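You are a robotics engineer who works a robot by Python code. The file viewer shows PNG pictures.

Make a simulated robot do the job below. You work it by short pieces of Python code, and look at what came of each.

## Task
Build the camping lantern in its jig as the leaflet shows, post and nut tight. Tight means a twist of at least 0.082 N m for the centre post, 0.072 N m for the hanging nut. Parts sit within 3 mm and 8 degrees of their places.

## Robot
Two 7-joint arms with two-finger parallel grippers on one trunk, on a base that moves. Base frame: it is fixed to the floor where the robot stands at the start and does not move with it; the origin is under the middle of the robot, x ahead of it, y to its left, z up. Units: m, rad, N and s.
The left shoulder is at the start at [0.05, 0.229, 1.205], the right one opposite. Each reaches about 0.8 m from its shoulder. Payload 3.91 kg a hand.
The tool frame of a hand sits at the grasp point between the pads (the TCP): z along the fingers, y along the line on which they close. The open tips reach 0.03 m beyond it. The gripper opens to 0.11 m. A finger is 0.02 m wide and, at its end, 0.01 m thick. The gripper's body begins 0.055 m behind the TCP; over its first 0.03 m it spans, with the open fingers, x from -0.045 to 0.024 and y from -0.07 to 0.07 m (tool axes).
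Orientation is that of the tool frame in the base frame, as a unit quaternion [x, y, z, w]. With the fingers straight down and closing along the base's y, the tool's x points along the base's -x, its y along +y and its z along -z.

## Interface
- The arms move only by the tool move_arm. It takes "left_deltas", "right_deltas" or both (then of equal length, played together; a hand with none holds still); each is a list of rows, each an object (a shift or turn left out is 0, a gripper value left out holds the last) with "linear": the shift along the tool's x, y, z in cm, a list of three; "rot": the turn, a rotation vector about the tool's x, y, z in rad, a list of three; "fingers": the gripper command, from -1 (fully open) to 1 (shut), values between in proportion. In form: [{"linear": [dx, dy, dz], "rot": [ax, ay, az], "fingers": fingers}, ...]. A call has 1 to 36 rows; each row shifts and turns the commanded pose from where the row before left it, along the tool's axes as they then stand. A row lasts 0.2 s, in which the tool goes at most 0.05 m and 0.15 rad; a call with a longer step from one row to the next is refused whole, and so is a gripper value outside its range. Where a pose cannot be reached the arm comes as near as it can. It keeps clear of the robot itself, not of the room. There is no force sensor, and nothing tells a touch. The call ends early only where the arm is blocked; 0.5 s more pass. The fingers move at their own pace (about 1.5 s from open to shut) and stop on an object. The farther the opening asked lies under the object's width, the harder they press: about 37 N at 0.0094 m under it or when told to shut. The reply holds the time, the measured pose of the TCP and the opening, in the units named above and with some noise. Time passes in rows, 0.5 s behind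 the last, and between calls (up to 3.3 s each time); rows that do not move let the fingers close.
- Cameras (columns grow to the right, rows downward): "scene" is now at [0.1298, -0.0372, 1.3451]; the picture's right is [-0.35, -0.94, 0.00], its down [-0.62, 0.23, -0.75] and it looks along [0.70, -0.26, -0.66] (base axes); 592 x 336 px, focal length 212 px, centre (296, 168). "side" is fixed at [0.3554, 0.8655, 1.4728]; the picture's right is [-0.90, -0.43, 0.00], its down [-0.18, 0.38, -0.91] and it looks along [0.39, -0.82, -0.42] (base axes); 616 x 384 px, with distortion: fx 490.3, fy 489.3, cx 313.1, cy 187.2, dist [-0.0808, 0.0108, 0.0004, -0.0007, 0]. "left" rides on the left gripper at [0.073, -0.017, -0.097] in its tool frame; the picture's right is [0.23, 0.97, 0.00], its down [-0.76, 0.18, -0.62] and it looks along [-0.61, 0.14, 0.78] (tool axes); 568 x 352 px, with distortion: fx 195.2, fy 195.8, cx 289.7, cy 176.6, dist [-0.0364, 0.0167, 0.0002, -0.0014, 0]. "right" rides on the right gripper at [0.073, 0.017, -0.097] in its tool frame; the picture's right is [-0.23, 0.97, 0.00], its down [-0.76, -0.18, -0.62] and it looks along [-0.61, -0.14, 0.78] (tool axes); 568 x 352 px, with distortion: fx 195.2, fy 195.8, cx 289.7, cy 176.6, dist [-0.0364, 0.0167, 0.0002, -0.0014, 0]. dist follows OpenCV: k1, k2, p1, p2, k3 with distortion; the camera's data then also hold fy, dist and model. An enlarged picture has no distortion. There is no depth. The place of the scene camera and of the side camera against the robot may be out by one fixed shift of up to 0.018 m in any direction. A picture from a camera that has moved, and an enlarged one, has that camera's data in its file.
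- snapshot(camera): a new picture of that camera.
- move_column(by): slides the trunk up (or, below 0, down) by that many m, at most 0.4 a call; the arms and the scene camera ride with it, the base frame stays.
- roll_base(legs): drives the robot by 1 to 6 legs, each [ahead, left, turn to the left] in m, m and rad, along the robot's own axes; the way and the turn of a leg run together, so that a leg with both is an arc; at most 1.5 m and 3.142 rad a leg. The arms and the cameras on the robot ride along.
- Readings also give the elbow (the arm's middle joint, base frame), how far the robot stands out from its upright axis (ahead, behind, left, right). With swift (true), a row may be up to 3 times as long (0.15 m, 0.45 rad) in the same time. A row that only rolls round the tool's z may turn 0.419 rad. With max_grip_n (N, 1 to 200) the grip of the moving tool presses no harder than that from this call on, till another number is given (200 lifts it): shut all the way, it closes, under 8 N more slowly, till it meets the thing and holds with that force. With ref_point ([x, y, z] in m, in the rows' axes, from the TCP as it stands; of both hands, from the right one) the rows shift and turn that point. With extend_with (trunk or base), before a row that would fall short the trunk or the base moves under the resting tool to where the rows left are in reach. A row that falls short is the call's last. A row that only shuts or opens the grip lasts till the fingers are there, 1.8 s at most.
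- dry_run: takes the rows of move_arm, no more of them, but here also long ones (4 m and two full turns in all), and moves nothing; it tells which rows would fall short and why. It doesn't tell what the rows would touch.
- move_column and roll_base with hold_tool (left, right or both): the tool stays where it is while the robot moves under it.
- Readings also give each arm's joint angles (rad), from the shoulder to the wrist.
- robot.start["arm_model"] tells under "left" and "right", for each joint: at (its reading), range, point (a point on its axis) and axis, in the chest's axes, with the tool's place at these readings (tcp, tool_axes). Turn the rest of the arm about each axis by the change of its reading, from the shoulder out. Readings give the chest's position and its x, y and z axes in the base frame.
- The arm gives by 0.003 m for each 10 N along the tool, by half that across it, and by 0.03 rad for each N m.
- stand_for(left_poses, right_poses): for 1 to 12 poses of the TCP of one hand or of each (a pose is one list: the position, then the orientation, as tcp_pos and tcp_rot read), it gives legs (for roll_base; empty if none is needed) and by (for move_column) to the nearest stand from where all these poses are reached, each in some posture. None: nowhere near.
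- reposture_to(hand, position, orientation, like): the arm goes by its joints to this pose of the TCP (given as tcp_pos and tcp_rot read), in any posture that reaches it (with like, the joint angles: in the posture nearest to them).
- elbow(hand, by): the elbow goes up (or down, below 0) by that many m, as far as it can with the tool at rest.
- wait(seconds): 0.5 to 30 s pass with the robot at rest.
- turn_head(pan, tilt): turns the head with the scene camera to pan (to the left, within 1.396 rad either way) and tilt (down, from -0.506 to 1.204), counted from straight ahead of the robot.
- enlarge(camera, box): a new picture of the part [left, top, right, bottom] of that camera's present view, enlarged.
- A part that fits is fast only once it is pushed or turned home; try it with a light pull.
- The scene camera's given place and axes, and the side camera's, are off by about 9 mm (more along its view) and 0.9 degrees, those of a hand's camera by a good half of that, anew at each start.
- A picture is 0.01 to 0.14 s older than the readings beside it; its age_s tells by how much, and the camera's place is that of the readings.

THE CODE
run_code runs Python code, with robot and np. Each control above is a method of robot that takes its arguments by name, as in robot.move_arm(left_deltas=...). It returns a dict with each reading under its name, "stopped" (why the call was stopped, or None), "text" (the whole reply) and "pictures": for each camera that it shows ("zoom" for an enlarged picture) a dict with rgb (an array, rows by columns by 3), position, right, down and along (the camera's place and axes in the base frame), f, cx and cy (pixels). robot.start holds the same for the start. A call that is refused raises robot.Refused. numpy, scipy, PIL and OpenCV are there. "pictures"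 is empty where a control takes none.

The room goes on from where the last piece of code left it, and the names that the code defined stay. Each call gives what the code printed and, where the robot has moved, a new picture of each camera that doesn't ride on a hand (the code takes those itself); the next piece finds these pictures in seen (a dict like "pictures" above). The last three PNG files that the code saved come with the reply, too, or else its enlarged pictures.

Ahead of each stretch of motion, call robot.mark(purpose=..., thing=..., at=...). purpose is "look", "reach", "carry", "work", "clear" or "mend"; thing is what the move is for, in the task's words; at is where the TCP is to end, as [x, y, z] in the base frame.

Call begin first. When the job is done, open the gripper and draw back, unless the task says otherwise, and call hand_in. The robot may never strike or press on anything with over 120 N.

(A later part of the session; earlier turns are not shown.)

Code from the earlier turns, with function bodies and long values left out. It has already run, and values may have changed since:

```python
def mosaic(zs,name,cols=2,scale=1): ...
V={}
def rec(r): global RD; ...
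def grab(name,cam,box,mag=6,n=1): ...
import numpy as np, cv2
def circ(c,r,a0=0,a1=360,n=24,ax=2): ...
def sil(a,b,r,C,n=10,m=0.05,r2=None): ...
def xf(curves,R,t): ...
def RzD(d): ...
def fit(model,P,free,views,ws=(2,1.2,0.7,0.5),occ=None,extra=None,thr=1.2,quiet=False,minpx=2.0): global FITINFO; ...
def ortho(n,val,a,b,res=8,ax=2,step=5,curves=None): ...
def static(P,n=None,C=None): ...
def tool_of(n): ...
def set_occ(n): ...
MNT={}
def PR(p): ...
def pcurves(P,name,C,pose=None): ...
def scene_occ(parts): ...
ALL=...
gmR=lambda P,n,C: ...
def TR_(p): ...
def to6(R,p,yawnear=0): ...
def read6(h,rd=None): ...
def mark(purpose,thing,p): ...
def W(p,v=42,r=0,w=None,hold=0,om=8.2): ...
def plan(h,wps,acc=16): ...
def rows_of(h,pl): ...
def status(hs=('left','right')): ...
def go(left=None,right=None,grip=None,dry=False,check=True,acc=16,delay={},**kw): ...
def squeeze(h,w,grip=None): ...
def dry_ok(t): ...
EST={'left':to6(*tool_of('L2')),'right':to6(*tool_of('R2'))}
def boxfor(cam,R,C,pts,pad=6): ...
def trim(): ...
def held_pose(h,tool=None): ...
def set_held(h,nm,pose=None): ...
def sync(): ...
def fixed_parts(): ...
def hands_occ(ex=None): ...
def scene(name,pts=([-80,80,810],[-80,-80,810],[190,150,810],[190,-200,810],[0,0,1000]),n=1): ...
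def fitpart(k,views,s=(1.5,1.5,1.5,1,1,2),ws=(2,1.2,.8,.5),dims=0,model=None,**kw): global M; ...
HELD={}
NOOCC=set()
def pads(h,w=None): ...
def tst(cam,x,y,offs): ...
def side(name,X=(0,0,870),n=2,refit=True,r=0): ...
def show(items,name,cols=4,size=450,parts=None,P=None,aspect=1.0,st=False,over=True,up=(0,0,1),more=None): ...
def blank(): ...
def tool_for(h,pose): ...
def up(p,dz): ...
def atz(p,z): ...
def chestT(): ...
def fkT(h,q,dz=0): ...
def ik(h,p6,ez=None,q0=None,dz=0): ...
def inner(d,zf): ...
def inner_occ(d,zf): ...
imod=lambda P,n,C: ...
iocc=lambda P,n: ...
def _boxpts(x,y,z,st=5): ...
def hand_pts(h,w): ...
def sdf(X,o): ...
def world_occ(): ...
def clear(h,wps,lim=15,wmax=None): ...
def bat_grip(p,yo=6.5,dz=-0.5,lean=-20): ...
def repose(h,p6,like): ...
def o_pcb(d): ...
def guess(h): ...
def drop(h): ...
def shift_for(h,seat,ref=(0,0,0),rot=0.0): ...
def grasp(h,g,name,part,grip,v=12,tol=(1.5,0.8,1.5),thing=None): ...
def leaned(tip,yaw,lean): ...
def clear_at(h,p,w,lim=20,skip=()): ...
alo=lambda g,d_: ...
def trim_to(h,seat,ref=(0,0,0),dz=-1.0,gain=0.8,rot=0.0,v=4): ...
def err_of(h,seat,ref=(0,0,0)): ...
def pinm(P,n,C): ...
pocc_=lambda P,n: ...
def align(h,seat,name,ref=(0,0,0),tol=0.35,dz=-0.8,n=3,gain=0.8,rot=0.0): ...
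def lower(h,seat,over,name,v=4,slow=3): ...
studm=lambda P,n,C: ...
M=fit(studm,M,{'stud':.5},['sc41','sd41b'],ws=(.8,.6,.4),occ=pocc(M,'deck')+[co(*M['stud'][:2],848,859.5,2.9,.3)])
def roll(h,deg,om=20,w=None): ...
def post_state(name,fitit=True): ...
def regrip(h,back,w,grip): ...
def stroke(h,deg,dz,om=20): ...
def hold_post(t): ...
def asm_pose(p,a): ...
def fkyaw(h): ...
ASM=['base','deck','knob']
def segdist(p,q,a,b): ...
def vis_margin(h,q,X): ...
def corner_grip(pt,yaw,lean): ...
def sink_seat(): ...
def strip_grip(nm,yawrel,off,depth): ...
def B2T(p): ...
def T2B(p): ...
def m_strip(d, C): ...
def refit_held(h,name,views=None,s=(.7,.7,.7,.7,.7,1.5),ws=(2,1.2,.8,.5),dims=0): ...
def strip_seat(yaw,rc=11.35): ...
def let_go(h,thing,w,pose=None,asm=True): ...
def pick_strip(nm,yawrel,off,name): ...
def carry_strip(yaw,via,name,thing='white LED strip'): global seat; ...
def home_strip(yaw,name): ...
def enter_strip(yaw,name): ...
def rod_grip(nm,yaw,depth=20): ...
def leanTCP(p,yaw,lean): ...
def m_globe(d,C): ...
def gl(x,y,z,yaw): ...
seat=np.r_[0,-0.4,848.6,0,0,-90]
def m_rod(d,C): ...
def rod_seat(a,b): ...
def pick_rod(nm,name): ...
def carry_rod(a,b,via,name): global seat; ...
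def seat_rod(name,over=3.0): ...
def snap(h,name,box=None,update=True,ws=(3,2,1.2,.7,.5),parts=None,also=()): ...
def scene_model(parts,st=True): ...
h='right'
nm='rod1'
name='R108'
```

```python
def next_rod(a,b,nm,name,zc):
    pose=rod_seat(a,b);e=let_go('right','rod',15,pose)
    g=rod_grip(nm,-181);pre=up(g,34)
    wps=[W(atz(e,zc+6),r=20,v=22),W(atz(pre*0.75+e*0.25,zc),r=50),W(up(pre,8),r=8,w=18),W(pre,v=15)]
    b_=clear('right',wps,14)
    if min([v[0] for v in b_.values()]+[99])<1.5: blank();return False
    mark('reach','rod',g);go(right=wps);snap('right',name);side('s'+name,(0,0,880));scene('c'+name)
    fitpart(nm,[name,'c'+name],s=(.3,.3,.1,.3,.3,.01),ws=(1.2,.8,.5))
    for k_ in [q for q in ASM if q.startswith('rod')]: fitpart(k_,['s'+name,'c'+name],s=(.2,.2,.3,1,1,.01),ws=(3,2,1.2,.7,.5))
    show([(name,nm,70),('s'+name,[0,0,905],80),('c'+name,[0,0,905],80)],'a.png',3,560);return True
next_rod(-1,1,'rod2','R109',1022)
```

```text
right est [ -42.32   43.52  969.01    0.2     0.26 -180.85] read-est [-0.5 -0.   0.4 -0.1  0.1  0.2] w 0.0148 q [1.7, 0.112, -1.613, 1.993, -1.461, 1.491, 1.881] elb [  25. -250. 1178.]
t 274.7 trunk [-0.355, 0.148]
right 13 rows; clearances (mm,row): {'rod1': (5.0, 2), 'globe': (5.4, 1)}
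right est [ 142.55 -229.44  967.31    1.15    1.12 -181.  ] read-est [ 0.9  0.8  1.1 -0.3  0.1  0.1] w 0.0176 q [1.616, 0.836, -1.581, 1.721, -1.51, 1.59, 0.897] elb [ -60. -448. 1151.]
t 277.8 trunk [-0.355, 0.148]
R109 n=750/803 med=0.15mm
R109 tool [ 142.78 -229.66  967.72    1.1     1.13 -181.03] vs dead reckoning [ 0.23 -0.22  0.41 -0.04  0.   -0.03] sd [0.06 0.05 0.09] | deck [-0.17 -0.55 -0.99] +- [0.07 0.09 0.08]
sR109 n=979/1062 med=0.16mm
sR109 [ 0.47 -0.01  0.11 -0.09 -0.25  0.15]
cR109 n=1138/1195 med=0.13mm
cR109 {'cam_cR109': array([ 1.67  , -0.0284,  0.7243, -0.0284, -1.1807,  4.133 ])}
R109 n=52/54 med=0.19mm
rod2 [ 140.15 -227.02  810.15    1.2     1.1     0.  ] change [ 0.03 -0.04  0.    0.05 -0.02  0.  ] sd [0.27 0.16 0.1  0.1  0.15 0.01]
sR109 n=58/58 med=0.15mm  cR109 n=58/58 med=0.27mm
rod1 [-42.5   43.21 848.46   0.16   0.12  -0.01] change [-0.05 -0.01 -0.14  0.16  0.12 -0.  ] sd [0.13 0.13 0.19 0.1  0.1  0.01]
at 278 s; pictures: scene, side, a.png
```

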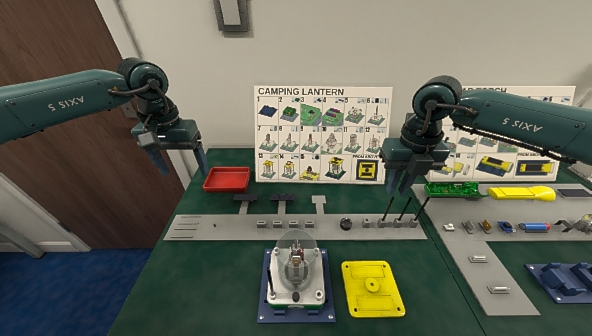

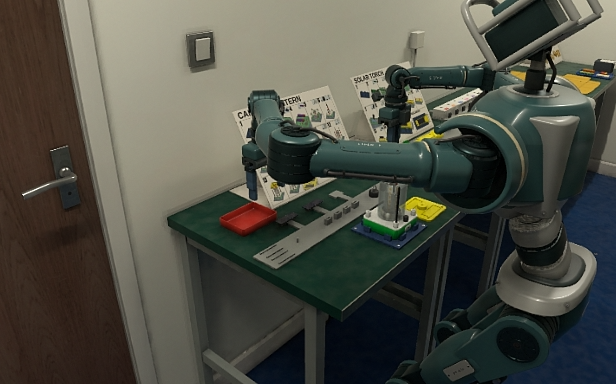

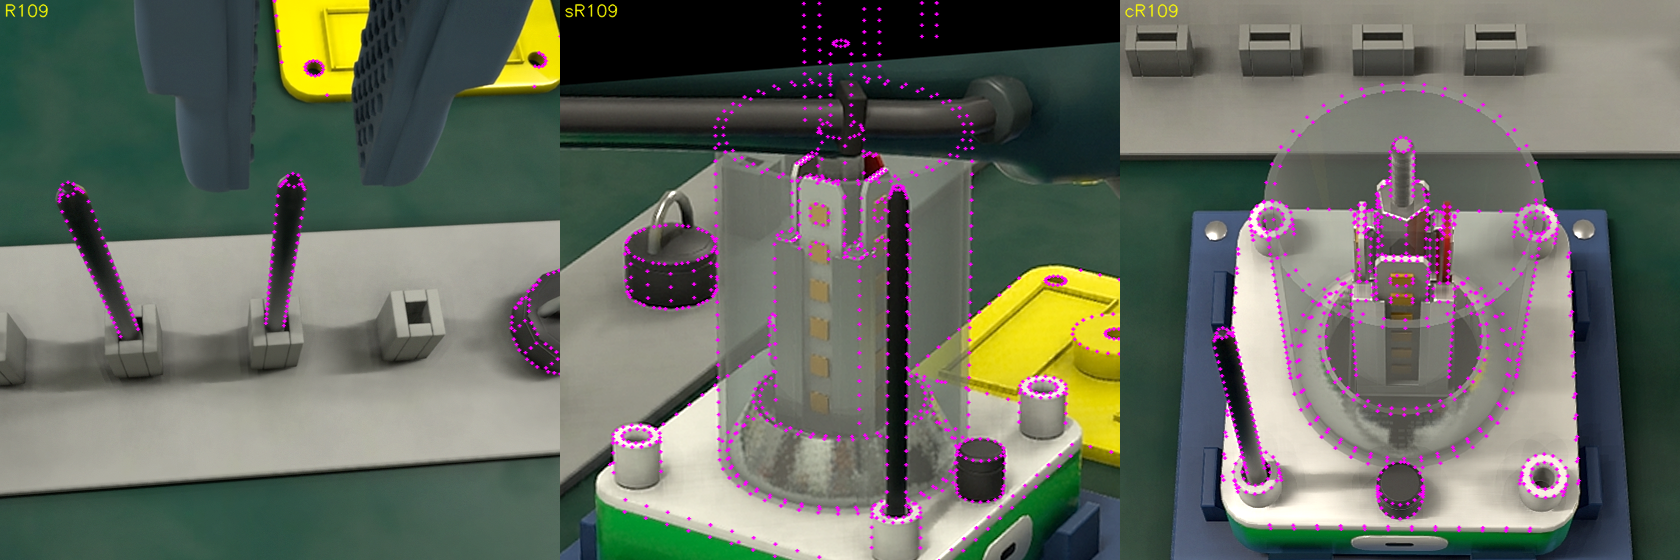

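```python
def do_rod(nm,a,b,via,n0):
    pick_rod(nm,'R%d'%n0)
    if not 0.003<RD['right_width']<0.007: blank();return False
    carry_rod(a,b,via,'R%d'%(n0+1))
    d=held_pose('right')-seat
    if np.hypot(d[0],d[1])>2.6 or d[2]<15.5: print('check first');return False
    dz=seat_rod('R%d'%(n0+2));return abs(dz)<2
ok=do_rod('rod2',1,1,[(88,-30,40),(58,32,12)],110);print(ok)
```

```text
right est [ 142.52 -229.6   933.32    1.2     1.1  -181.03] read-est [-0.9 -0.2  0.3 -0.2  0.2  0. ] w 0.0176 q [1.553, 0.84, -1.606, 1.724, -1.562, 1.527, 0.895] elb [ -62. -451. 1138.]
t 278.9 trunk [-0.355, 0.148]
R110 n=620/653 med=0.14mm
R110 tool [ 141.78 -230.38  932.74    1.06    1.12 -181.07] vs dead reckoning [-0.74 -0.79 -0.58 -0.14  0.02 -0.04] sd [0.05 0.04 0.08] | deck [-0.11 -0.68 -0.99] +- [0.08 0.12 0.08]
tip error in tool axes [-0.72  0.87  0.57]
right width 0.0046 t 279.9
in hand rod2 origin in tool [  0.75  -1.12 122.64] tilt of its axis in tool (deg) [-0.01  0.14] yaw-rel 181.07
R110g n=554/609 med=0.14mm
R110g tool [ 141.75 -230.21  933.08    1.52    1.1  -181.15] vs dead reckoning [-0.03  0.18  0.34  0.46 -0.02 -0.08] sd [0.06 0.05 0.09] | deck [ 0.12 -0.57 -1.05] +- [0.08 0.12 0.08]
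R110g n=28/29 med=0.10mm
rod2 [ 140.29 -226.67  810.5     1.72    1.16   -0.08] change [ 0.13  0.2  -0.    0.06  0.07  0.  ] sd [0.36 0.2  0.1  0.16 0.25 0.01]
in hand rod2 origin in tool [  0.88  -0.31 122.64] tilt of its axis in tool (deg) [0.06 0.2 ] yaw-rel 181.07
right 12 rows; clearances (mm,row): {'held-holders': (-6.0, 1), 'globe': (12.6, 12), 'held-deck': (13.3, 12)}
right est [  42.92   41.81  991.14   -0.2    -0.06 -181.15] read-est [ 0.8 -0.5 -1.  -0.5  0.1  0.1] w 0.0046 q [1.679, 0.134, -1.566, 1.721, -1.461, 1.585, 1.6] elb [  28. -257. 1178.]
t 282.7 trunk [-0.355, 0.148]
R111 n=865/919 med=0.12mm
R111 tool [  44.03   42.21  990.41   -0.47   -0.06 -181.07] vs dead reckoning [ 1.1   0.4  -0.73 -0.27 -0.01  0.09] sd [0.08 0.07 0.06] | deck [-0.23 -0.09 -0.98] +- [0.06 0.06 0.05]
sR111 n=964/1037 med=0.15mm
sR111 [ 0.22 -0.03  0.01 -0.01 -0.13  0.04]
R111 n=36/37 med=0.17mm  sR111 n=37/37 med=0.10mm
rod2 [ 44.29  40.88 867.77  -0.6    0.14   0.01] change [-0.76 -0.62 -0.   -0.33  0.15 -0.  ] sd [0.21 0.13 0.1  0.12 0.2  0.01]
in hand rod2 origin in tool [  0.13   0.33 122.65] tilt of its axis in tool (deg) [ 0.2  -0.13] yaw-rel 181.07
part - seat [ 0.76 -1.32 19.17 -0.6   0.14  0.01]
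right est [  43.17   42.43  968.24   -0.05   -0.16 -181.07] read-est [-1.9  1.1  2.2 -0.  -0.1  0.1] w 0.0046 q [1.648, 0.138, -1.592, 1.737, -1.503, 1.55, 1.609] elb [  29. -258. 1166.]
t 284.0 trunk [-0.355, 0.148]
R112 n=837/880 med=0.12mm
R112 tool [  42.74   42.32  971.69    0.08   -0.38 -181.05] vs dead reckoning [-0.43 -0.11  3.45  0.13 -0.22  0.01] sd [0.07 0.07 0.07] | deck [-0.3  -0.06 -0.93] +- [0.06 0.06 0.05]
  NOTE differs from the readings by [ 0.56 -0.64  2.34  0.18 -0.08 -0.07]
rod - seat (by hand) [ 0.14 -0.03  0.45 -0.05 -0.17]
R112 n=32/33 med=0.11mm
rod2 [ 43.77  42.27 848.44  -0.11  -0.08   0.02] change [ 0.1   0.11 -0.61 -0.06  0.09  0.  ] sd [0.29 0.15 0.96 0.14 0.27 0.01]
rod - seat (by its tip) [ 0.24  0.07 -0.16 -0.11 -0.08]
True
at 284 s; pictures: scene, side, a.png
```

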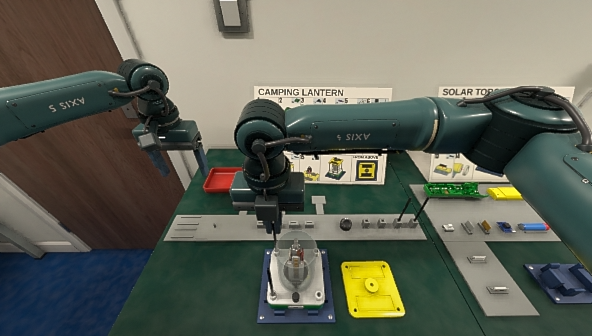

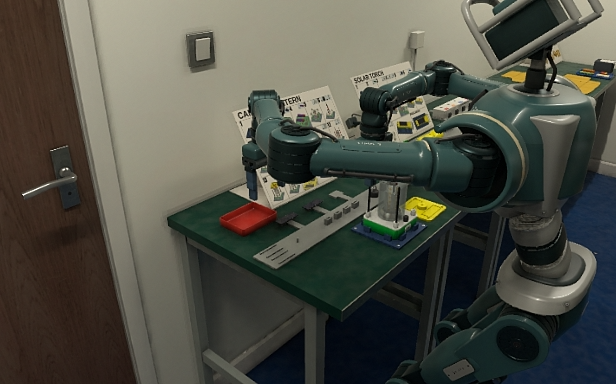

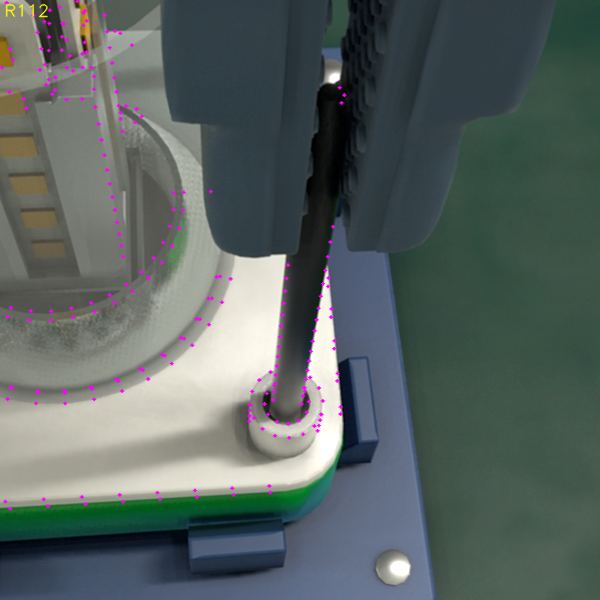

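```python
next_rod(1,1,'rod3','R113',1008)
```

```text
right est [  43.17   42.43  968.24   -0.05   -0.16 -181.07] read-est [-1.1  0.7 -1.2 -0.  -0.1  0.1] w 0.0146 q [1.642, 0.138, -1.599, 1.738, -1.508, 1.543, 1.611] elb [  23. -257. 1166.]
t 284.6 trunk [-0.355, 0.148]
right 12 rows; clearances (mm,row): {'rod2': (5.0, 1), 'globe': (6.0, 1)}
right est [ 142.46 -271.34  967.32    1.09    1.05 -181.  ] read-est [-1.8  1.4  0.2 -0.4  0.2  0.1] w 0.0178 q [1.578, 0.934, -1.539, 1.721, -1.536, 1.613, 0.801] elb [ -81. -468. 1145.]
t 287.6 trunk [-0.355, 0.148]
R113 n=795/849 med=0.15mm
R113 tool [ 141.1  -271.23  966.05    0.9     1.24 -181.06] vs dead reckoning [-1.36  0.11 -1.27 -0.19  0.18 -0.06] sd [0.07 0.05 0.12] | deck [-0.1  -0.27 -0.92] +- [0.07 0.09 0.07]
sR113 n=1013/1086 med=0.15mm
sR113 [ 0.41  0.1  -0.13 -0.01 -0.07  0.17]
cR113 n=1180/1247 med=0.12mm
cR113 {'cam_cR113': array([-1.01  ,  0.7417, -0.4505,  0.4025,  0.7104,  1.9534])}
R113 n=54/54 med=0.14mm
rod3 [ 140.2  -269.04  810.15    1.09    1.      0.  ] change [ 0.01 -0.04  0.    0.01 -0.05  0.  ] sd [0.27 0.14 0.1  0.1  0.15 0.01]
sR113 n=58/58 med=0.15mm  cR113 n=56/58 med=0.23mm
rod1 [-42.52  43.4  848.49  -0.03   0.     0.05] change [-0.05 -0.04  0.03 -0.19 -0.12 -0.  ] sd [0.13 0.13 0.17 0.1  0.11 0.01]
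sR113 n=53/58 med=0.12mm  cR113 n=58/58 med=0.16mm
rod2 [ 43.65  42.02 848.6    0.03  -0.02   0.  ] change [ 0.02 -0.04 -0.    0.03 -0.02  0.  ] sd [0.14 0.13 0.2  0.1  0.12 0.01]
at 288 s; pictures: scene, side, a.png
```

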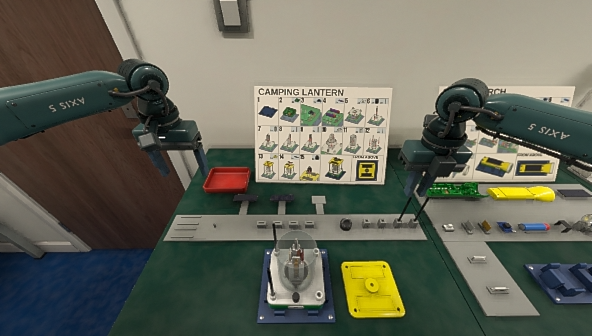

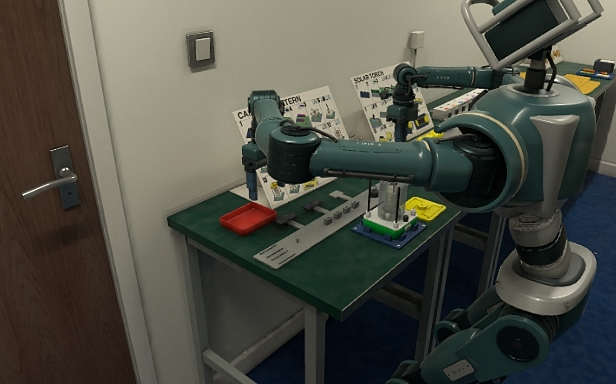

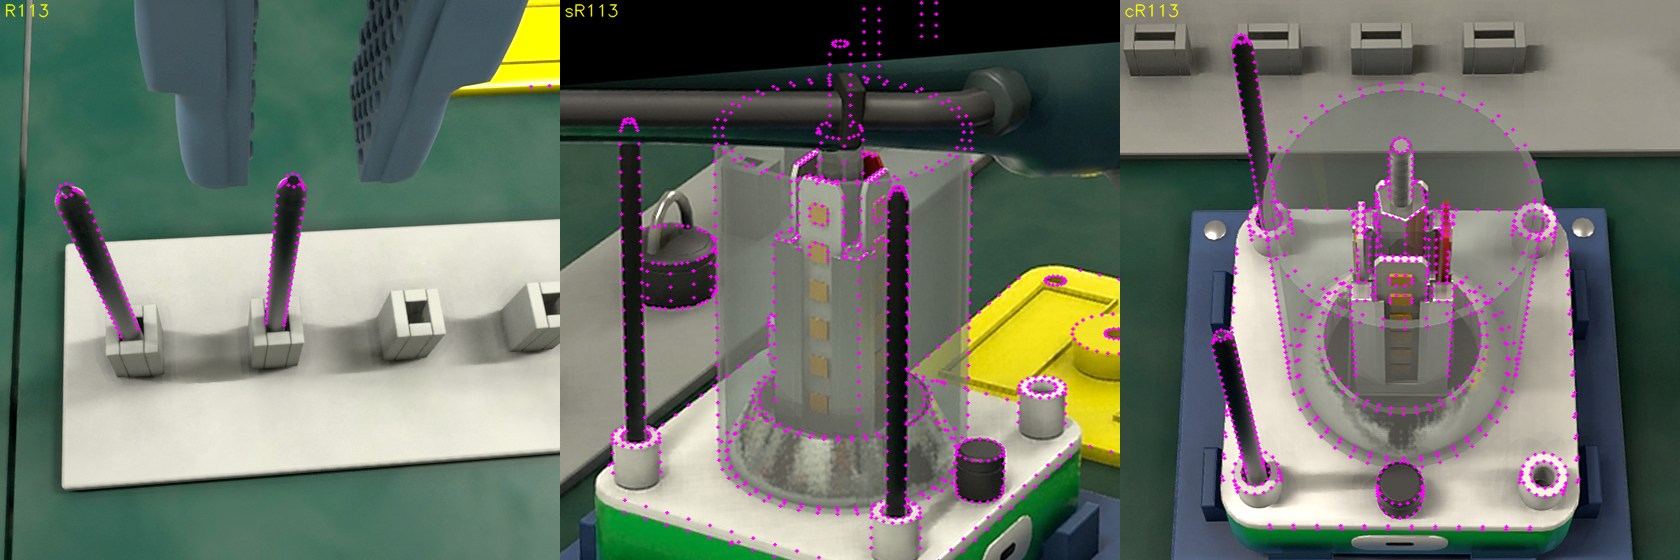

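```python
ok=do_rod('rod3',-1,-1,[(-28,-80,25)],114);print(ok)
```

```text
right est [ 142.36 -271.39  933.33    1.09    1.   -181.06] read-est [ 1.2  1.1  0.7  0.2 -0.3  0.2] w 0.0178 q [1.517, 0.934, -1.56, 1.716, -1.583, 1.538, 0.792] elb [ -82. -471. 1131.]
t 288.7 trunk [-0.355, 0.148]
R114 n=579/624 med=0.13mm
R114 tool [ 143.01 -271.3   933.55    1.37    0.67 -181.09] vs dead reckoning [ 0.65  0.09  0.22  0.28 -0.33 -0.03] sd [0.07 0.04 0.1 ] | deck [ 0.11 -0.6  -0.89] +- [0.08 0.13 0.08]
tip error in tool axes [ 0.77 -0.22 -0.23]
right width 0.0045 t 289.4
in hand rod3 origin in tool [ -1.34   0.73 123.44] tilt of its axis in tool (deg) [ 0.32 -0.29] yaw-rel 181.09
R114g n=528/573 med=0.12mm
R114g tool [ 142.93 -271.47  933.43    1.39    0.6  -181.12] vs dead reckoning [-0.08 -0.18 -0.11  0.02 -0.08 -0.03] sd [0.09 0.05 0.11] | deck [ 0.15 -0.61 -0.88] +- [0.08 0.12 0.08]
R114g n=27/28 med=0.08mm
rod3 [ 140.32 -268.6   810.06    1.35    0.91   -0.03] change [ 0.01 -0.25  0.    0.24 -0.02  0.  ] sd [0.37 0.2  0.1  0.15 0.26 0.01]
in hand rod3 origin in tool [ -1.32   0.15 123.43] tilt of its axis in tool (deg) [ 0.31 -0.04] yaw-rel 181.09
right 13 rows; clearances (mm,row): {'held-holders': (-5.9, 1), 'globe': (12.6, 13), 'held-deck': (13.3, 13)}
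right est [ -42.89  -42.93  991.94    0.04   -0.31 -181.11] read-est [-0.7  0.6  0.4  0.1  0.2 -0.1] w 0.0045 q [1.696, 0.41, -1.539, 2.227, -1.431, 1.564, 1.833] elb [   9. -337. 1181.]
t 292.5 trunk [-0.355, 0.148]
R115 n=1022/1070 med=0.12mm
R115 tool [ -43.04  -42.96  992.92    0.22   -0.1  -181.19] vs dead reckoning [-0.15 -0.02  0.98  0.18  0.2  -0.08] sd [0.07 0.07 0.05] | deck [-0.12  0.06 -0.83] +- [0.06 0.06 0.03]
sR115 n=1000/1074 med=0.14mm
sR115 [ 0.23  0.1  -0.1   0.06 -0.    0.09]
R115 n=34/35 med=0.15mm  sR115 n=29/38 med=0.12mm
rod3 [-44.73 -42.38 869.48   0.31   0.15  -0.11] change [-0.6   0.23 -0.    0.13 -0.06  0.  ] sd [0.2  0.14 0.1  0.14 0.25 0.01]
in hand rod3 origin in tool [ -1.92  -0.07 123.43] tilt of its axis in tool (deg) [0.25 0.09] yaw-rel 181.09
part - seat [-0.96 -0.03 20.88  0.31  0.15 -0.11]
right est [ -42.44  -42.46  969.03    0.     -0.21 -181.19] read-est [-2.   0.6  3.6 -0.3  0.1  0.1] w 0.0045 q [1.66, 0.401, -1.585, 2.225, -1.494, 1.543, 1.838] elb [  11. -335. 1168.]
t 293.8 trunk [-0.355, 0.148]
R116 n=1035/1086 med=0.11mm
R116 tool [ -42.43  -42.15  972.25   -0.18   -0.2  -181.17] vs dead reckoning [ 0.01  0.31  3.22 -0.18  0.    0.02] sd [0.06 0.06 0.05] | deck [-0.03 -0.02 -0.91] +- [0.06 0.06 0.03]
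rod - seat (by hand) [-0.14 -0.08  0.21 -0.08  0.05]
R116 n=31/31 med=0.10mm
rod3 [-43.88 -42.38 848.18  -0.11   0.1   -0.08] change [ 0.04  0.04 -0.64 -0.03  0.06  0.  ] sd [0.29 0.16 1.48 0.15 0.28 0.01]
rod - seat (by its tip) [-0.1  -0.04 -0.42 -0.11  0.1 ]
True
at 294 s; pictures: scene, side, a.png
```

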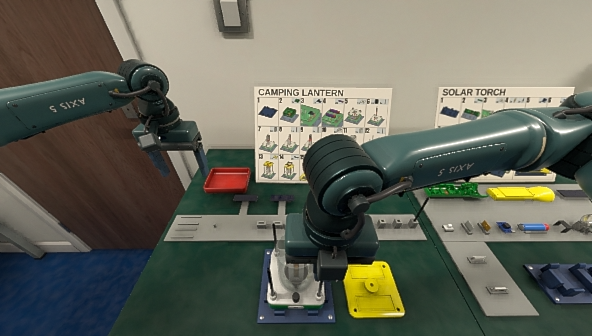

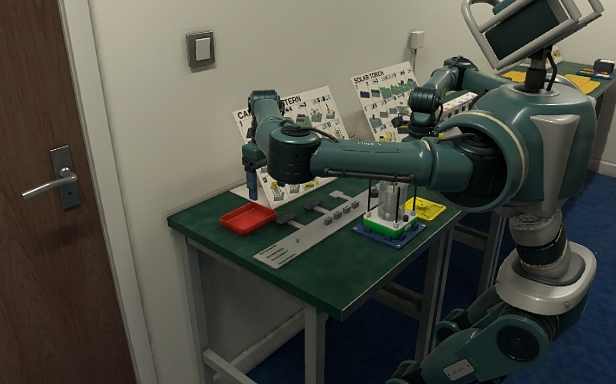

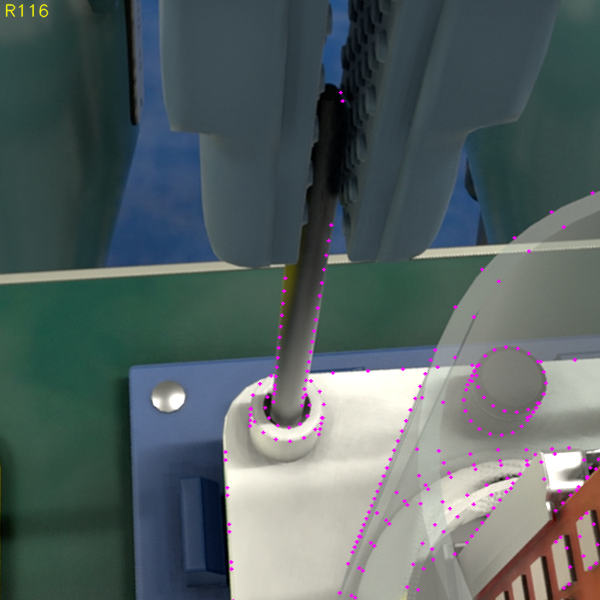

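```python
if next_rod(-1,-1,'rod4','R117',1004):
    d_=M['rod4']
    if abs(d_[0]-140.1)<1.5 and abs(d_[1]+311)<1.5:
        ok=do_rod('rod4',1,-1,[(58,-78,25)],118);print(ok)
```

```text
right est [ -42.44  -42.46  969.03    0.     -0.21 -181.19] read-est [-1.   0.3 -0.1 -0.3  0.2  0.1] w 0.0147 q [1.656, 0.401, -1.592, 2.227, -1.503, 1.539, 1.838] elb [   9. -336. 1168.]
t 294.5 trunk [-0.355, 0.148]
right 12 rows; clearances (mm,row): {'rod3': (4.7, 2), 'globe': (4.0, 1)}
right est [ 142.39 -313.32  967.32    1.1     1.05 -181.  ] read-est [ 1.5  0.5  0.8 -0.5  0.1 -0.1] w 0.0176 q [1.567, 1.009, -1.522, 1.686, -1.548, 1.627, 0.688] elb [ -99. -485. 1146.]
t 297.3 trunk [-0.355, 0.148]
R117 n=752/799 med=0.15mm
R117 tool [ 142.98 -312.99  967.7     0.72    1.11 -180.99] vs dead reckoning [ 0.59  0.33  0.38 -0.37  0.06  0.01] sd [0.09 0.05 0.14] | deck [-0.02 -0.45 -0.83] +- [0.07 0.1  0.07]
sR117 n=1042/1128 med=0.16mm
sR117 [ 0.51  0.07 -0.02 -0.   -0.22  0.16]
cR117 n=1239/1297 med=0.14mm
cR117 {'cam_cR117': array([ 0.8863, -0.1052,  0.321 , -0.06  , -0.5604,  0.7655])}
R117 n=53/54 med=0.13mm
rod4 [ 140.14 -310.99  810.15    1.06    1.01    0.  ] change [ 0.   -0.03  0.   -0.04 -0.04  0.  ] sd [0.27 0.14 0.1  0.09 0.16 0.01]
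sR117 n=58/58 med=0.15mm  cR117 n=57/58 med=0.22mm
rod1 [-42.51  43.12 848.49  -0.07   0.02   0.15] change [ 0.01 -0.03  0.   -0.05  0.01 -0.  ] sd [0.13 0.13 0.17 0.1  0.11 0.01]
sR117 n=53/58 med=0.14mm  cR117 n=58/58 med=0.16mm
rod2 [ 43.7   41.84 848.62   0.02  -0.04   0.1 ] change [ 0.04 -0.07  0.02 -0.01 -0.01  0.  ] sd [0.14 0.12 0.21 0.09 0.12 0.01]
sR117 n=40/58 med=0.21mm  cR117 n=58/58 med=0.15mm
rod3 [-43.77 -42.95 848.69  -0.03   0.12   0.08] change [-0.1  -0.09  0.09 -0.03  0.12 -0.  ] sd [0.15 0.13 0.25 0.1  0.13 0.01]
right est [ 142.31 -313.28  933.32    1.06    1.01 -180.99] read-est [ 0.6  0.3  1.8 -0.1  0.2 -0. ] w 0.0176 q [1.501, 1.012, -1.539, 1.684, -1.585, 1.552, 0.681] elb [ -99. -486. 1133.]
t 298.4 trunk [-0.355, 0.148]
R118 n=576/632 med=0.13mm
R118 tool [ 142.67 -313.12  933.24    1.2     1.05 -181.06] vs dead reckoning [ 0.36  0.16 -0.09  0.14  0.04 -0.06] sd [0.09 0.04 0.13] | deck [ 0.16 -0.65 -0.85] +- [0.08 0.12 0.07]
  NOTE differs from the readings by [-0.44 -0.13 -2.06  0.2  -0.07 -0.14]
tip error in tool axes [ 0.34 -0.22  0.09]
right width 0.0044 t 299.4
in hand rod4 origin in tool [ -0.26   0.47 123.13] tilt of its axis in tool (deg) [-0.05 -0.14] yaw-rel 181.06
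R118g n=552/590 med=0.13mm
R118g tool [ 142.77 -313.02  934.2     1.21    1.07 -181.02] vs dead reckoning [0.09 0.09 0.96 0.01 0.02 0.04] sd [0.1  0.08 0.15] | deck [ 0.11 -0.68 -0.83] +- [0.08 0.13 0.07]
R118g n=27/28 med=0.08mm
rod4 [ 140.25 -310.49  811.12    1.21    1.05    0.04] change [ 0.05 -0.17  0.    0.14  0.02  0.  ] sd [0.36 0.19 0.1  0.14 0.25 0.01]
in hand rod4 origin in tool [ -0.21   0.06 123.12] tilt of its axis in tool (deg) [-0.02  0.  ] yaw-rel 181.06
right 12 rows; clearances (mm,row): {'held-holders': (-5.6, 1), 'globe': (13.2, 12), 'held-deck': (13.3, 12)}
right est [  42.78  -44.26  991.62   -0.      0.02 -181.02] read-est [-1.9  0.8 -1.1 -0.   0.1  0.3] w 0.0044 q [1.649, 0.419, -1.534, 1.946, -1.478, 1.611, 1.539] elb [  10. -343. 1168.]
t 302.2 trunk [-0.355, 0.148]
R119 n=761/822 med=0.13mm
R119 tool [  42.48  -44.1   991.23   -0.03   -0.02 -180.76] vs dead reckoning [-0.29  0.16 -0.39 -0.03 -0.04  0.26] sd [0.09 0.08 0.07] | deck [-0.24 -0.17 -0.8 ] +- [0.06 0.07 0.05]
sR119 n=1044/1127 med=0.16mm
sR119 [ 0.32 -0.07  0.1  -0.04 -0.25  0.05]
R119 n=36/36 med=0.09mm  sR119 n=8/19 med=0.11mm
rod4 [ 42.04 -44.61 868.11  -0.28   0.04   0.3 ] change [-0.28 -0.38 -0.   -0.26  0.08  0.  ] sd [0.33 0.13 0.1  0.14 0.3  0.01]
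in hand rod4 origin in tool [ -0.48   0.45 123.13] tilt of its axis in tool (deg) [ 0.05 -0.25] yaw-rel 181.06
part - seat [-0.15 -0.81 19.51 -0.28  0.04  0.3 ]
right est [  42.55  -43.84  968.73    0.17   -0.04 -180.76] read-est [-0.8  0.7  4.6 -0.3 -0.1  0.1] w 0.0044 q [1.616, 0.421, -1.56, 1.955, -1.524, 1.583, 1.543] elb [   7. -340. 1158.]
t 303.6 trunk [-0.359, 0.144]
R120 n=720/775 med=0.11mm
R120 tool [  42.09  -43.71  973.01    0.04   -0.32 -180.75] vs dead reckoning [-0.46  0.13  4.28 -0.13 -0.27  0.01] sd [0.07 0.07 0.07] | deck [-0.29 -0.13 -0.84] +- [0.06 0.06 0.05]
rod - seat (by hand) [ 0.1  -0.27  1.28 -0.21 -0.26]
R120 n=31/32 med=0.09mm
rod4 [ 42.35 -44.19 849.06  -0.32  -0.12   0.31] change [ 0.06 -0.13 -0.82 -0.11  0.14  0.  ] sd [0.29 0.13 1.17 0.14 0.27 0.01]
rod - seat (by its tip) [ 0.16 -0.4   0.46 -0.32 -0.12]
True
at 304 s; pictures: scene, side, a.png
```

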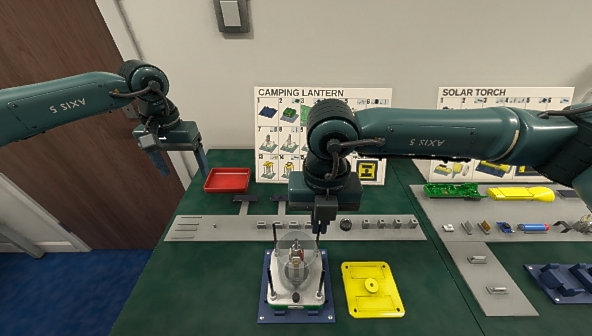

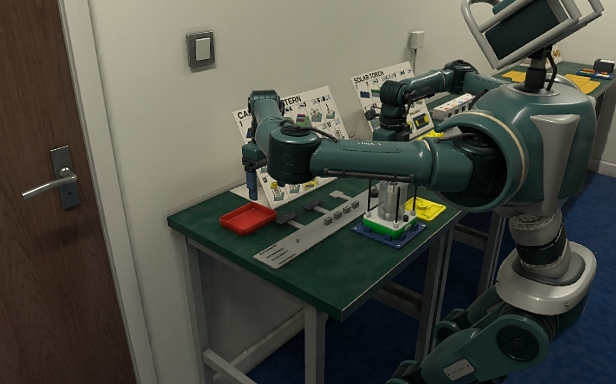

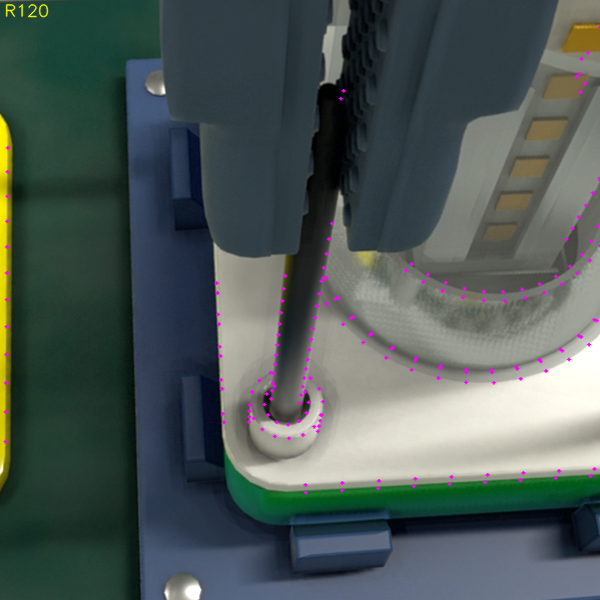

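```python
e=let_go('right','rod',15,rod_seat(1,-1))
def cap_grip(): p=M['cap'];return np.r_[p[0],p[1],p[2]+5+1.6+30,0,0,p[5]-180]
g=cap_grip();pre=up(g,26)
wps=[W(e+[0,-2,36,0,0,0],r=16,v=22),W(np.r_[10,-150,985,0,0,g[5]],r=45,w=42),W(pre,v=30,w=42)]
b_=clear('right',wps,16)
if min([v[0] for v in b_.values()]+[99])>1.5:
    mark('reach','yellow cap',g);go(right=wps);snap('right','R121');side('sR121',(0,0,880));scene('cR121')
    fitpart('cap',['R121','cR121'],s=(1,1,.1,.1,.1,1),ws=(1.5,1,.7,.5))
    for k_ in [q for q in ASM if q.startswith('rod')]: fitpart(k_,['sR121','cR121'],s=(.2,.2,1,1,1,.01),ws=(2,1.2,.7,.5))
    show([('R121','cap',75),('sR121',[0,0,905],80),('cR121',[0,0,905],80)],'a.png',3,600)
```

```text
right est [  42.55  -43.84  968.73    0.17   -0.04 -180.76] read-est [-0.2  0.7 -0.7 -0.3 -0.1  0.1] w 0.0144 q [1.611, 0.421, -1.567, 1.957, -1.531, 1.578, 1.545] elb [  10. -341. 1158.]
t 304.3 trunk [-0.359, 0.144]
right 10 rows; clearances (mm,row): {'rod4': (3.7, 2), 'globe': (6.2, 1)}
right est [ -10.55 -160.19  867.16    0.      0.   -179.31] read-est [-1.8  0.8 -0.1 -0.1 -0.  -0.1] w 0.0414 q [1.417, 0.843, -1.726, 2.281, -1.826, 1.436, 1.45] elb [ -65. -451. 1102.]
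t 306.6 trunk [-0.359, 0.144]
R121 n=440/470 med=0.14mm
R121 tool [ -10.69 -159.84  866.42   -0.06    0.07 -179.47] vs dead reckoning [-0.15  0.36 -0.74 -0.06  0.07 -0.16] sd [0.05 0.05 0.08] | deck [ 0.04 -0.37 -0.82] +- [0.09 0.09 0.06]
sR121 n=985/1120 med=0.17mm
sR121 [ 0.35  0.15 -0.07  0.05 -0.16  0.15]
cR121 n=1237/1291 med=0.15mm
cR121 {'cam_cR121': array([-0.3099,  0.494 , -0.0482,  0.2337,  0.1701, -9.4415])}
R121 n=103/105 med=0.06mm  cR121 n=32/32 med=0.11mm
cap [ -10.58 -160.28  804.61    0.01    0.02    0.72] change [-0.03 -0.09  0.05  0.01  0.02  0.03] sd [0.05 0.04 0.07 0.08 0.08 0.06]
sR121 n=58/58 med=0.15mm  cR121 n=55/58 med=0.21mm
rod1 [-42.45  43.14 848.49  -0.1    0.03   0.16] change [ 0.01 -0.06  0.   -0.03  0.01 -0.  ] sd [0.13 0.12 0.22 0.1  0.11 0.01]
sR121 n=52/58 med=0.15mm  cR121 n=58/58 med=0.15mm
rod2 [ 43.82  41.83 849.24  -0.03  -0.15   0.1 ] change [ 0.07 -0.09  0.62 -0.04 -0.11  0.  ] sd [0.14 0.12 0.25 0.09 0.13 0.01]
sR121 n=30/58 med=0.18mm  cR121 n=58/58 med=0.12mm
rod3 [-43.73 -42.96 849.21  -0.14   0.06   0.09] change [-0.03 -0.1   0.52 -0.11 -0.06 -0.  ] sd [0.16 0.13 0.64 0.1  0.19 0.01]
sR121 n=6/19 med=0.06mm  cR121 n=58/58 med=0.20mm
rod4 [ 42.46 -43.93 848.56   0.1   -0.03   0.01] change [ 0.02  0.08 -0.04  0.1  -0.03  0.  ] sd [0.19 0.14 0.73 0.12 0.29 0.01]
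at 307 s; pictures: scene, side, a.png
```

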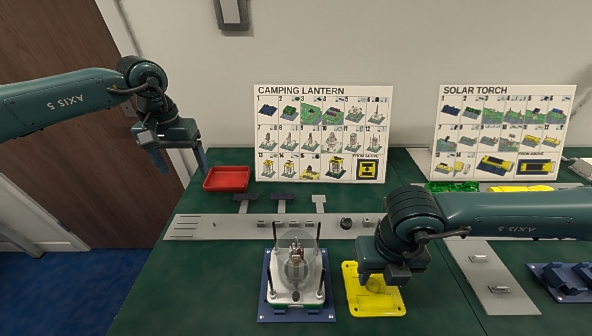

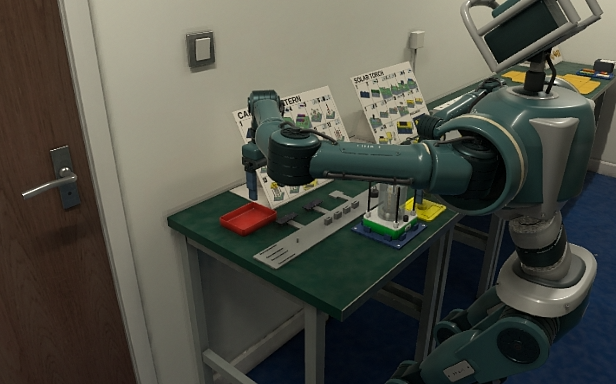

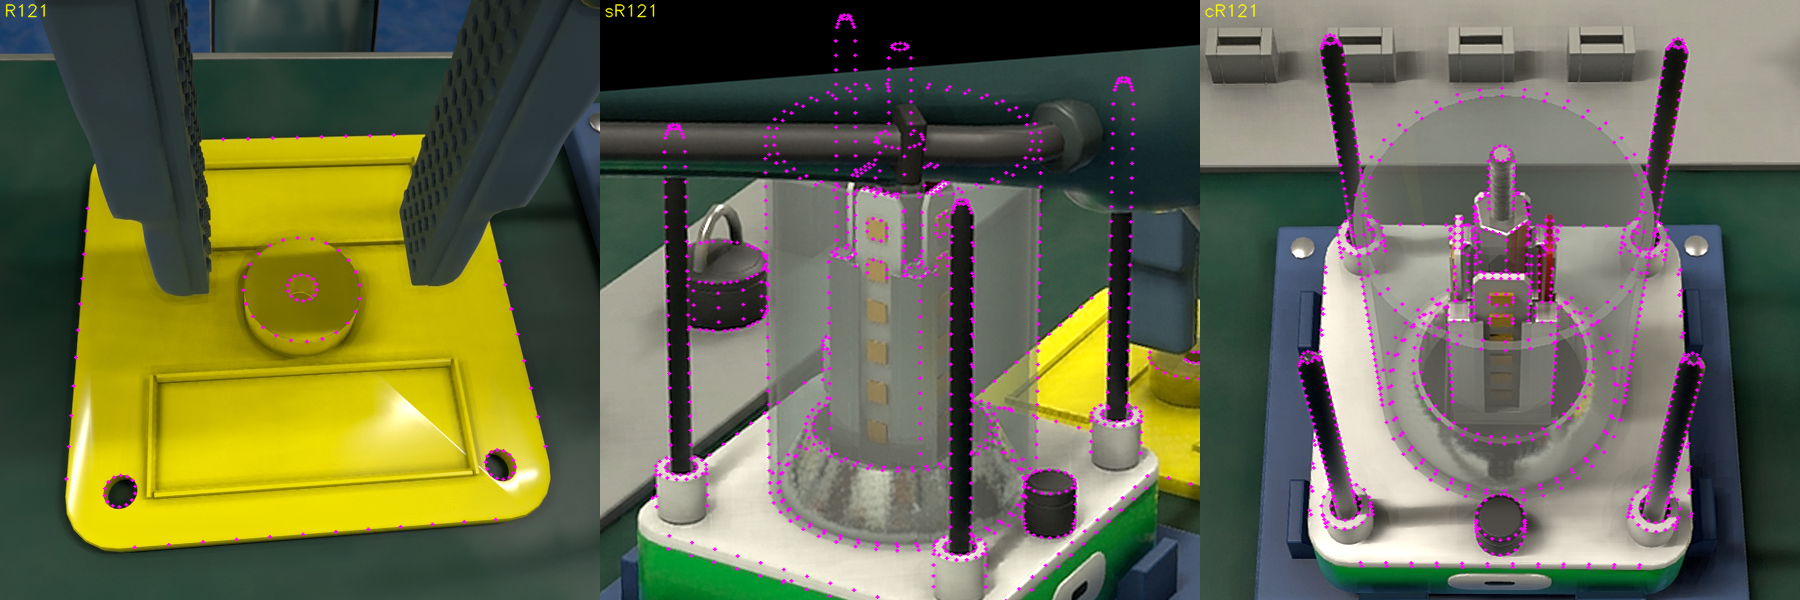

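```python
for k_,(a_,b2) in zip(('rod1','rod2','rod3','rod4'),((-1,1),(1,1),(-1,-1),(1,-1))): M[k_]=rod_seat(a_,b2)
g=cap_grip()
grasp('right',g,'R122','cap',30,v=9,tol=(1.5,1.2,1.0))
snap('right','R122g');HELD['right'][2][1]=0;refit_held('right','R122g',s=(.5,.7,.15,.2,.2,.5),ws=(1.5,1,.7,.5))
p=M['cap'];print(RD['right_width'])
def local_ortho(n,pose,z,a,b,res,step=2,ax=2):
    v=dict(V[n]);Q=PR(pose);v['R']=Q.T@v['R'];v['C']=Q.T@(v['C']-pose[:3]);V['_t']=v;im=ortho('_t',z,a,b,res=res,step=step,ax=ax);V.pop('_t');return im
mosaic([local_ortho('R122g',p,5.0,(12,50),(24,44),22),local_ortho('R122g',p,5.0,(12,50),(-44,-24),22),local_ortho('R122g',p,7.0,(12,50),(24,44),22),local_ortho('R122g',p,7.0,(12,50),(-44,-24),22)],'a.png',4)
```

```text
right est [ -10.58 -160.28  841.21    0.      0.   -179.28] read-est [-1.1  0.4 -0.5 -0.1 -0.   0.3] w 0.0414 q [1.365, 0.836, -1.759, 2.251, -1.897, 1.4, 1.435] elb [ -66. -452. 1090.]
t 307.8 trunk [-0.353, 0.15]
R122 n=257/278 med=0.11mm
R122 tool [ -11.14 -160.72  841.33   -0.01    0.2  -178.9 ] vs dead reckoning [-0.56 -0.43  0.12 -0.01  0.2   0.38] sd [0.05 0.05 0.08] | deck [-0.11 -0.1  -0.78] +- [0.13 0.12 0.15]
tip error in tool axes [-0.65  0.43 -0.12]
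right width 0.0271 t 308.8
in hand cap origin in tool [ 0.7  -0.43 36.72] tilt of its axis in tool (deg) [-0.18  0.02] yaw-rel 179.62
R122g n=165/185 med=0.13mm
R122g tool [ -11.63 -160.99  840.8     0.36    0.04 -179.09] vs dead reckoning [-0.49 -0.27 -0.53  0.37 -0.16 -0.19] sd [0.19 0.14 0.3 ] | deck [-0.2  -0.23 -0.93] +- [0.14 0.15 0.17]
R122g n=102/102 med=0.06mm
cap [ -11.01 -160.79  804.      0.36   -0.07    0.57] change [-0.06 -0.04 -0.08 -0.03  0.07  0.04] sd [0.05 0.05 0.08 0.13 0.11 0.07]
in hand cap origin in tool [ 0.65  0.04 36.8 ] tilt of its axis in tool (deg) [-0.1  -0.01] yaw-rel 179.66
0.0271
at 309 s; pictures: scene, side, a.png
```

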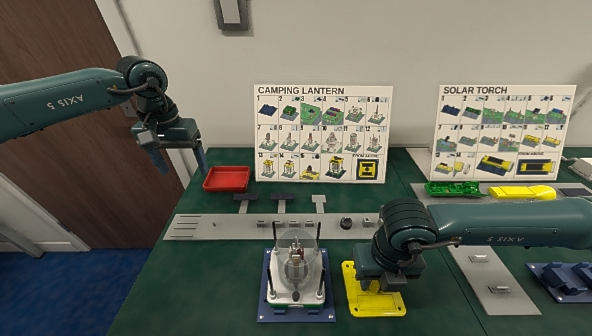

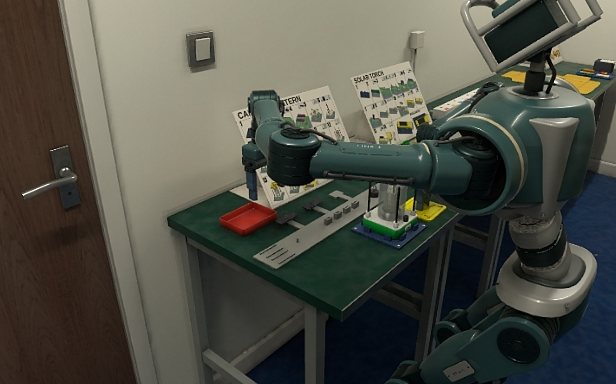

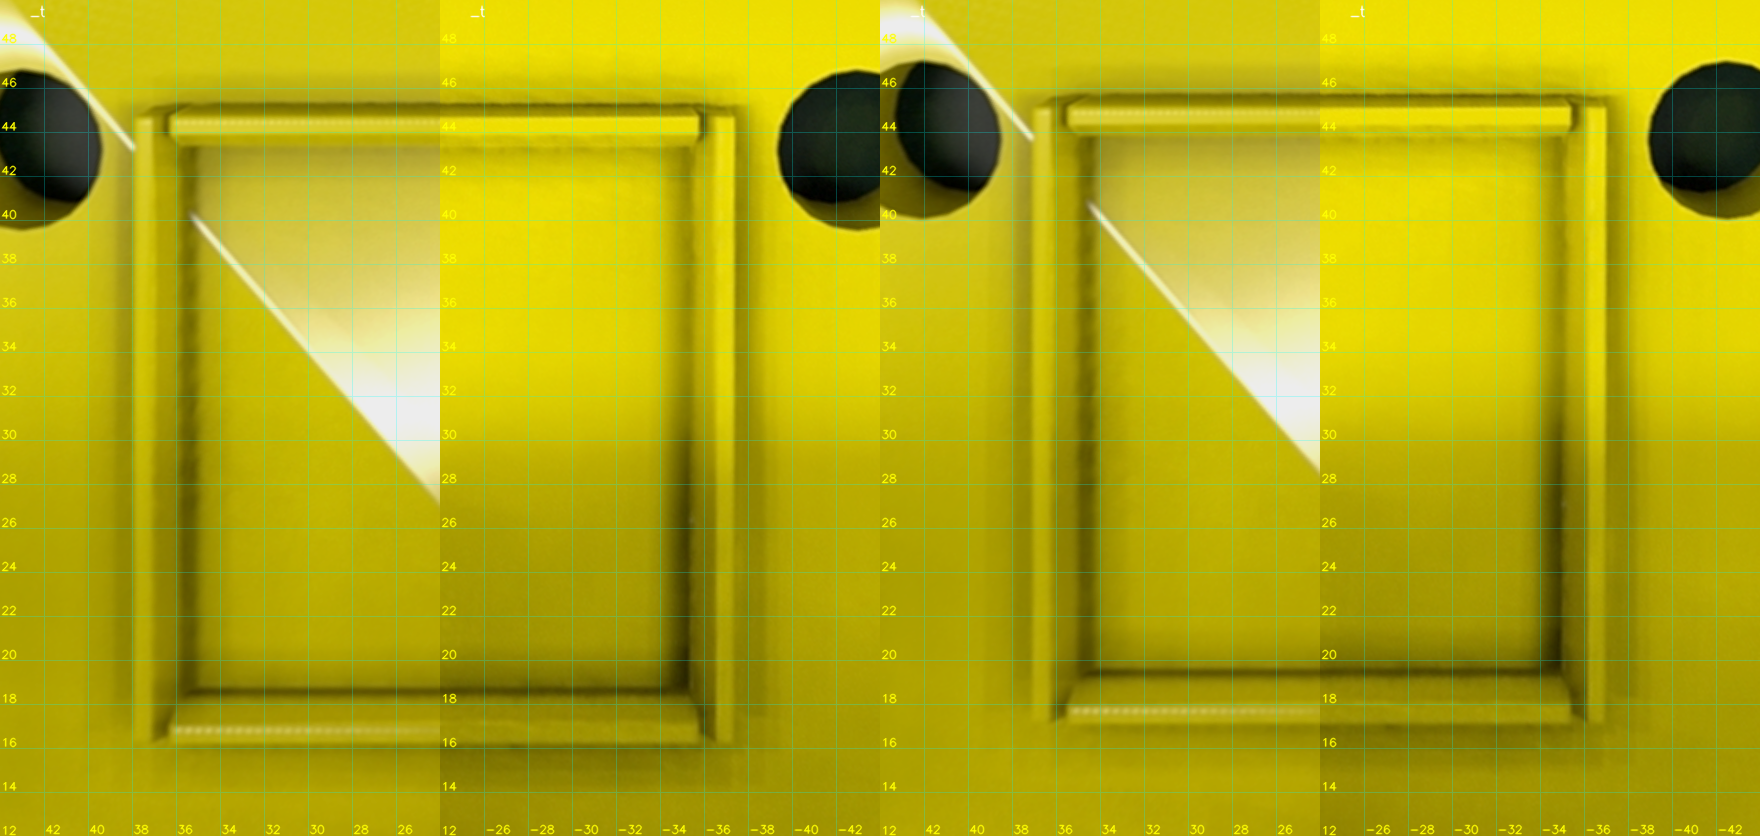

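```python
def cap_seat(): return np.r_[(M['deck'][:2]+M['post'][:2])/2,952.3,0,0,M['deck'][5]]
seat=cap_seat();tg=tool_for('right',seat);e=EST['right'].copy();ab=up(tg,26.2+6)
wps=[W(up(e,20),v=14,r=8),W(np.r_[e[0],e[1]+6,ab[2]+14,ab[3:]],r=55),W(ab+[0,-8,10,0,0,0],r=10,v=30),W(ab,v=10)]
b_=clear('right',wps,16);b_.pop('held-table',0)
if min([v[0] for v in b_.values()]+[99])>3:
    mark('carry','yellow cap',tg);go(right=wps);snap('right','R123');side('sR123',(0,0,930));scene('cR123')
    refit_held('right','R123',s=(.3,.3,.2,.3,.3,.3),ws=(1.5,1,.7,.5));seat=cap_seat();err_of('right',seat);print(M['post'])
    show([('R123','cap',110),('sR123',[0,0,930],90),('cR123',[0,0,930],90)],'a.png',3,600)
```

```text
right 13 rows; clearances (mm,row): {'table': (15.8, 1), 'held-table': (13.4, 1)}
right est [  -0.64   -0.08 1021.3     0.01    0.1  -180.59] read-est [-1.9  2.  -1.8 -0.5  0.2  0.2] w 0.0271 q [1.754, 0.264, -1.501, 1.955, -1.358, 1.62, 1.707] elb [  16. -295. 1189.]
t 311.9 trunk [-0.353, 0.15]
R123 n=263/280 med=0.09mm
R123 tool [  -0.45    2.33 1020.43   -0.38    0.09 -180.6 ] vs dead reckoning [ 0.19  2.42 -0.87 -0.39 -0.01 -0.01] sd [0.21 0.14 0.15] | deck [-0.07 -0.1  -0.94] +- [0.09 0.09 0.08]
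sR123 n=662/776 med=0.18mm
sR123 [ 0.13  0.16 -0.13  0.21 -0.04 -0.02]
cR123 n=507/531 med=0.14mm
cR123 {'cam_cR123': array([-1.4268,  0.251 , -0.6009,  0.152 ,  0.9743,  4.1381])}
R123 n=102/102 med=0.11mm
cap [  0.15   2.09 983.55  -0.45   0.07  -0.94] change [ 0.01  0.05 -0.08 -0.06  0.08 -0.  ] sd [0.05 0.05 0.09 0.15 0.12 0.08]
in hand cap origin in tool [ 0.66 -0.01 36.88] tilt of its axis in tool (deg) [-0.02 -0.07] yaw-rel 179.66
part - seat [ 0.09  2.09 31.25 -0.45  0.07 -0.01]
[  0.1931   0.1115 848.3867   0.0224   0.0007   9.5062]
at 312 s; pictures: scene, side, a.png
```

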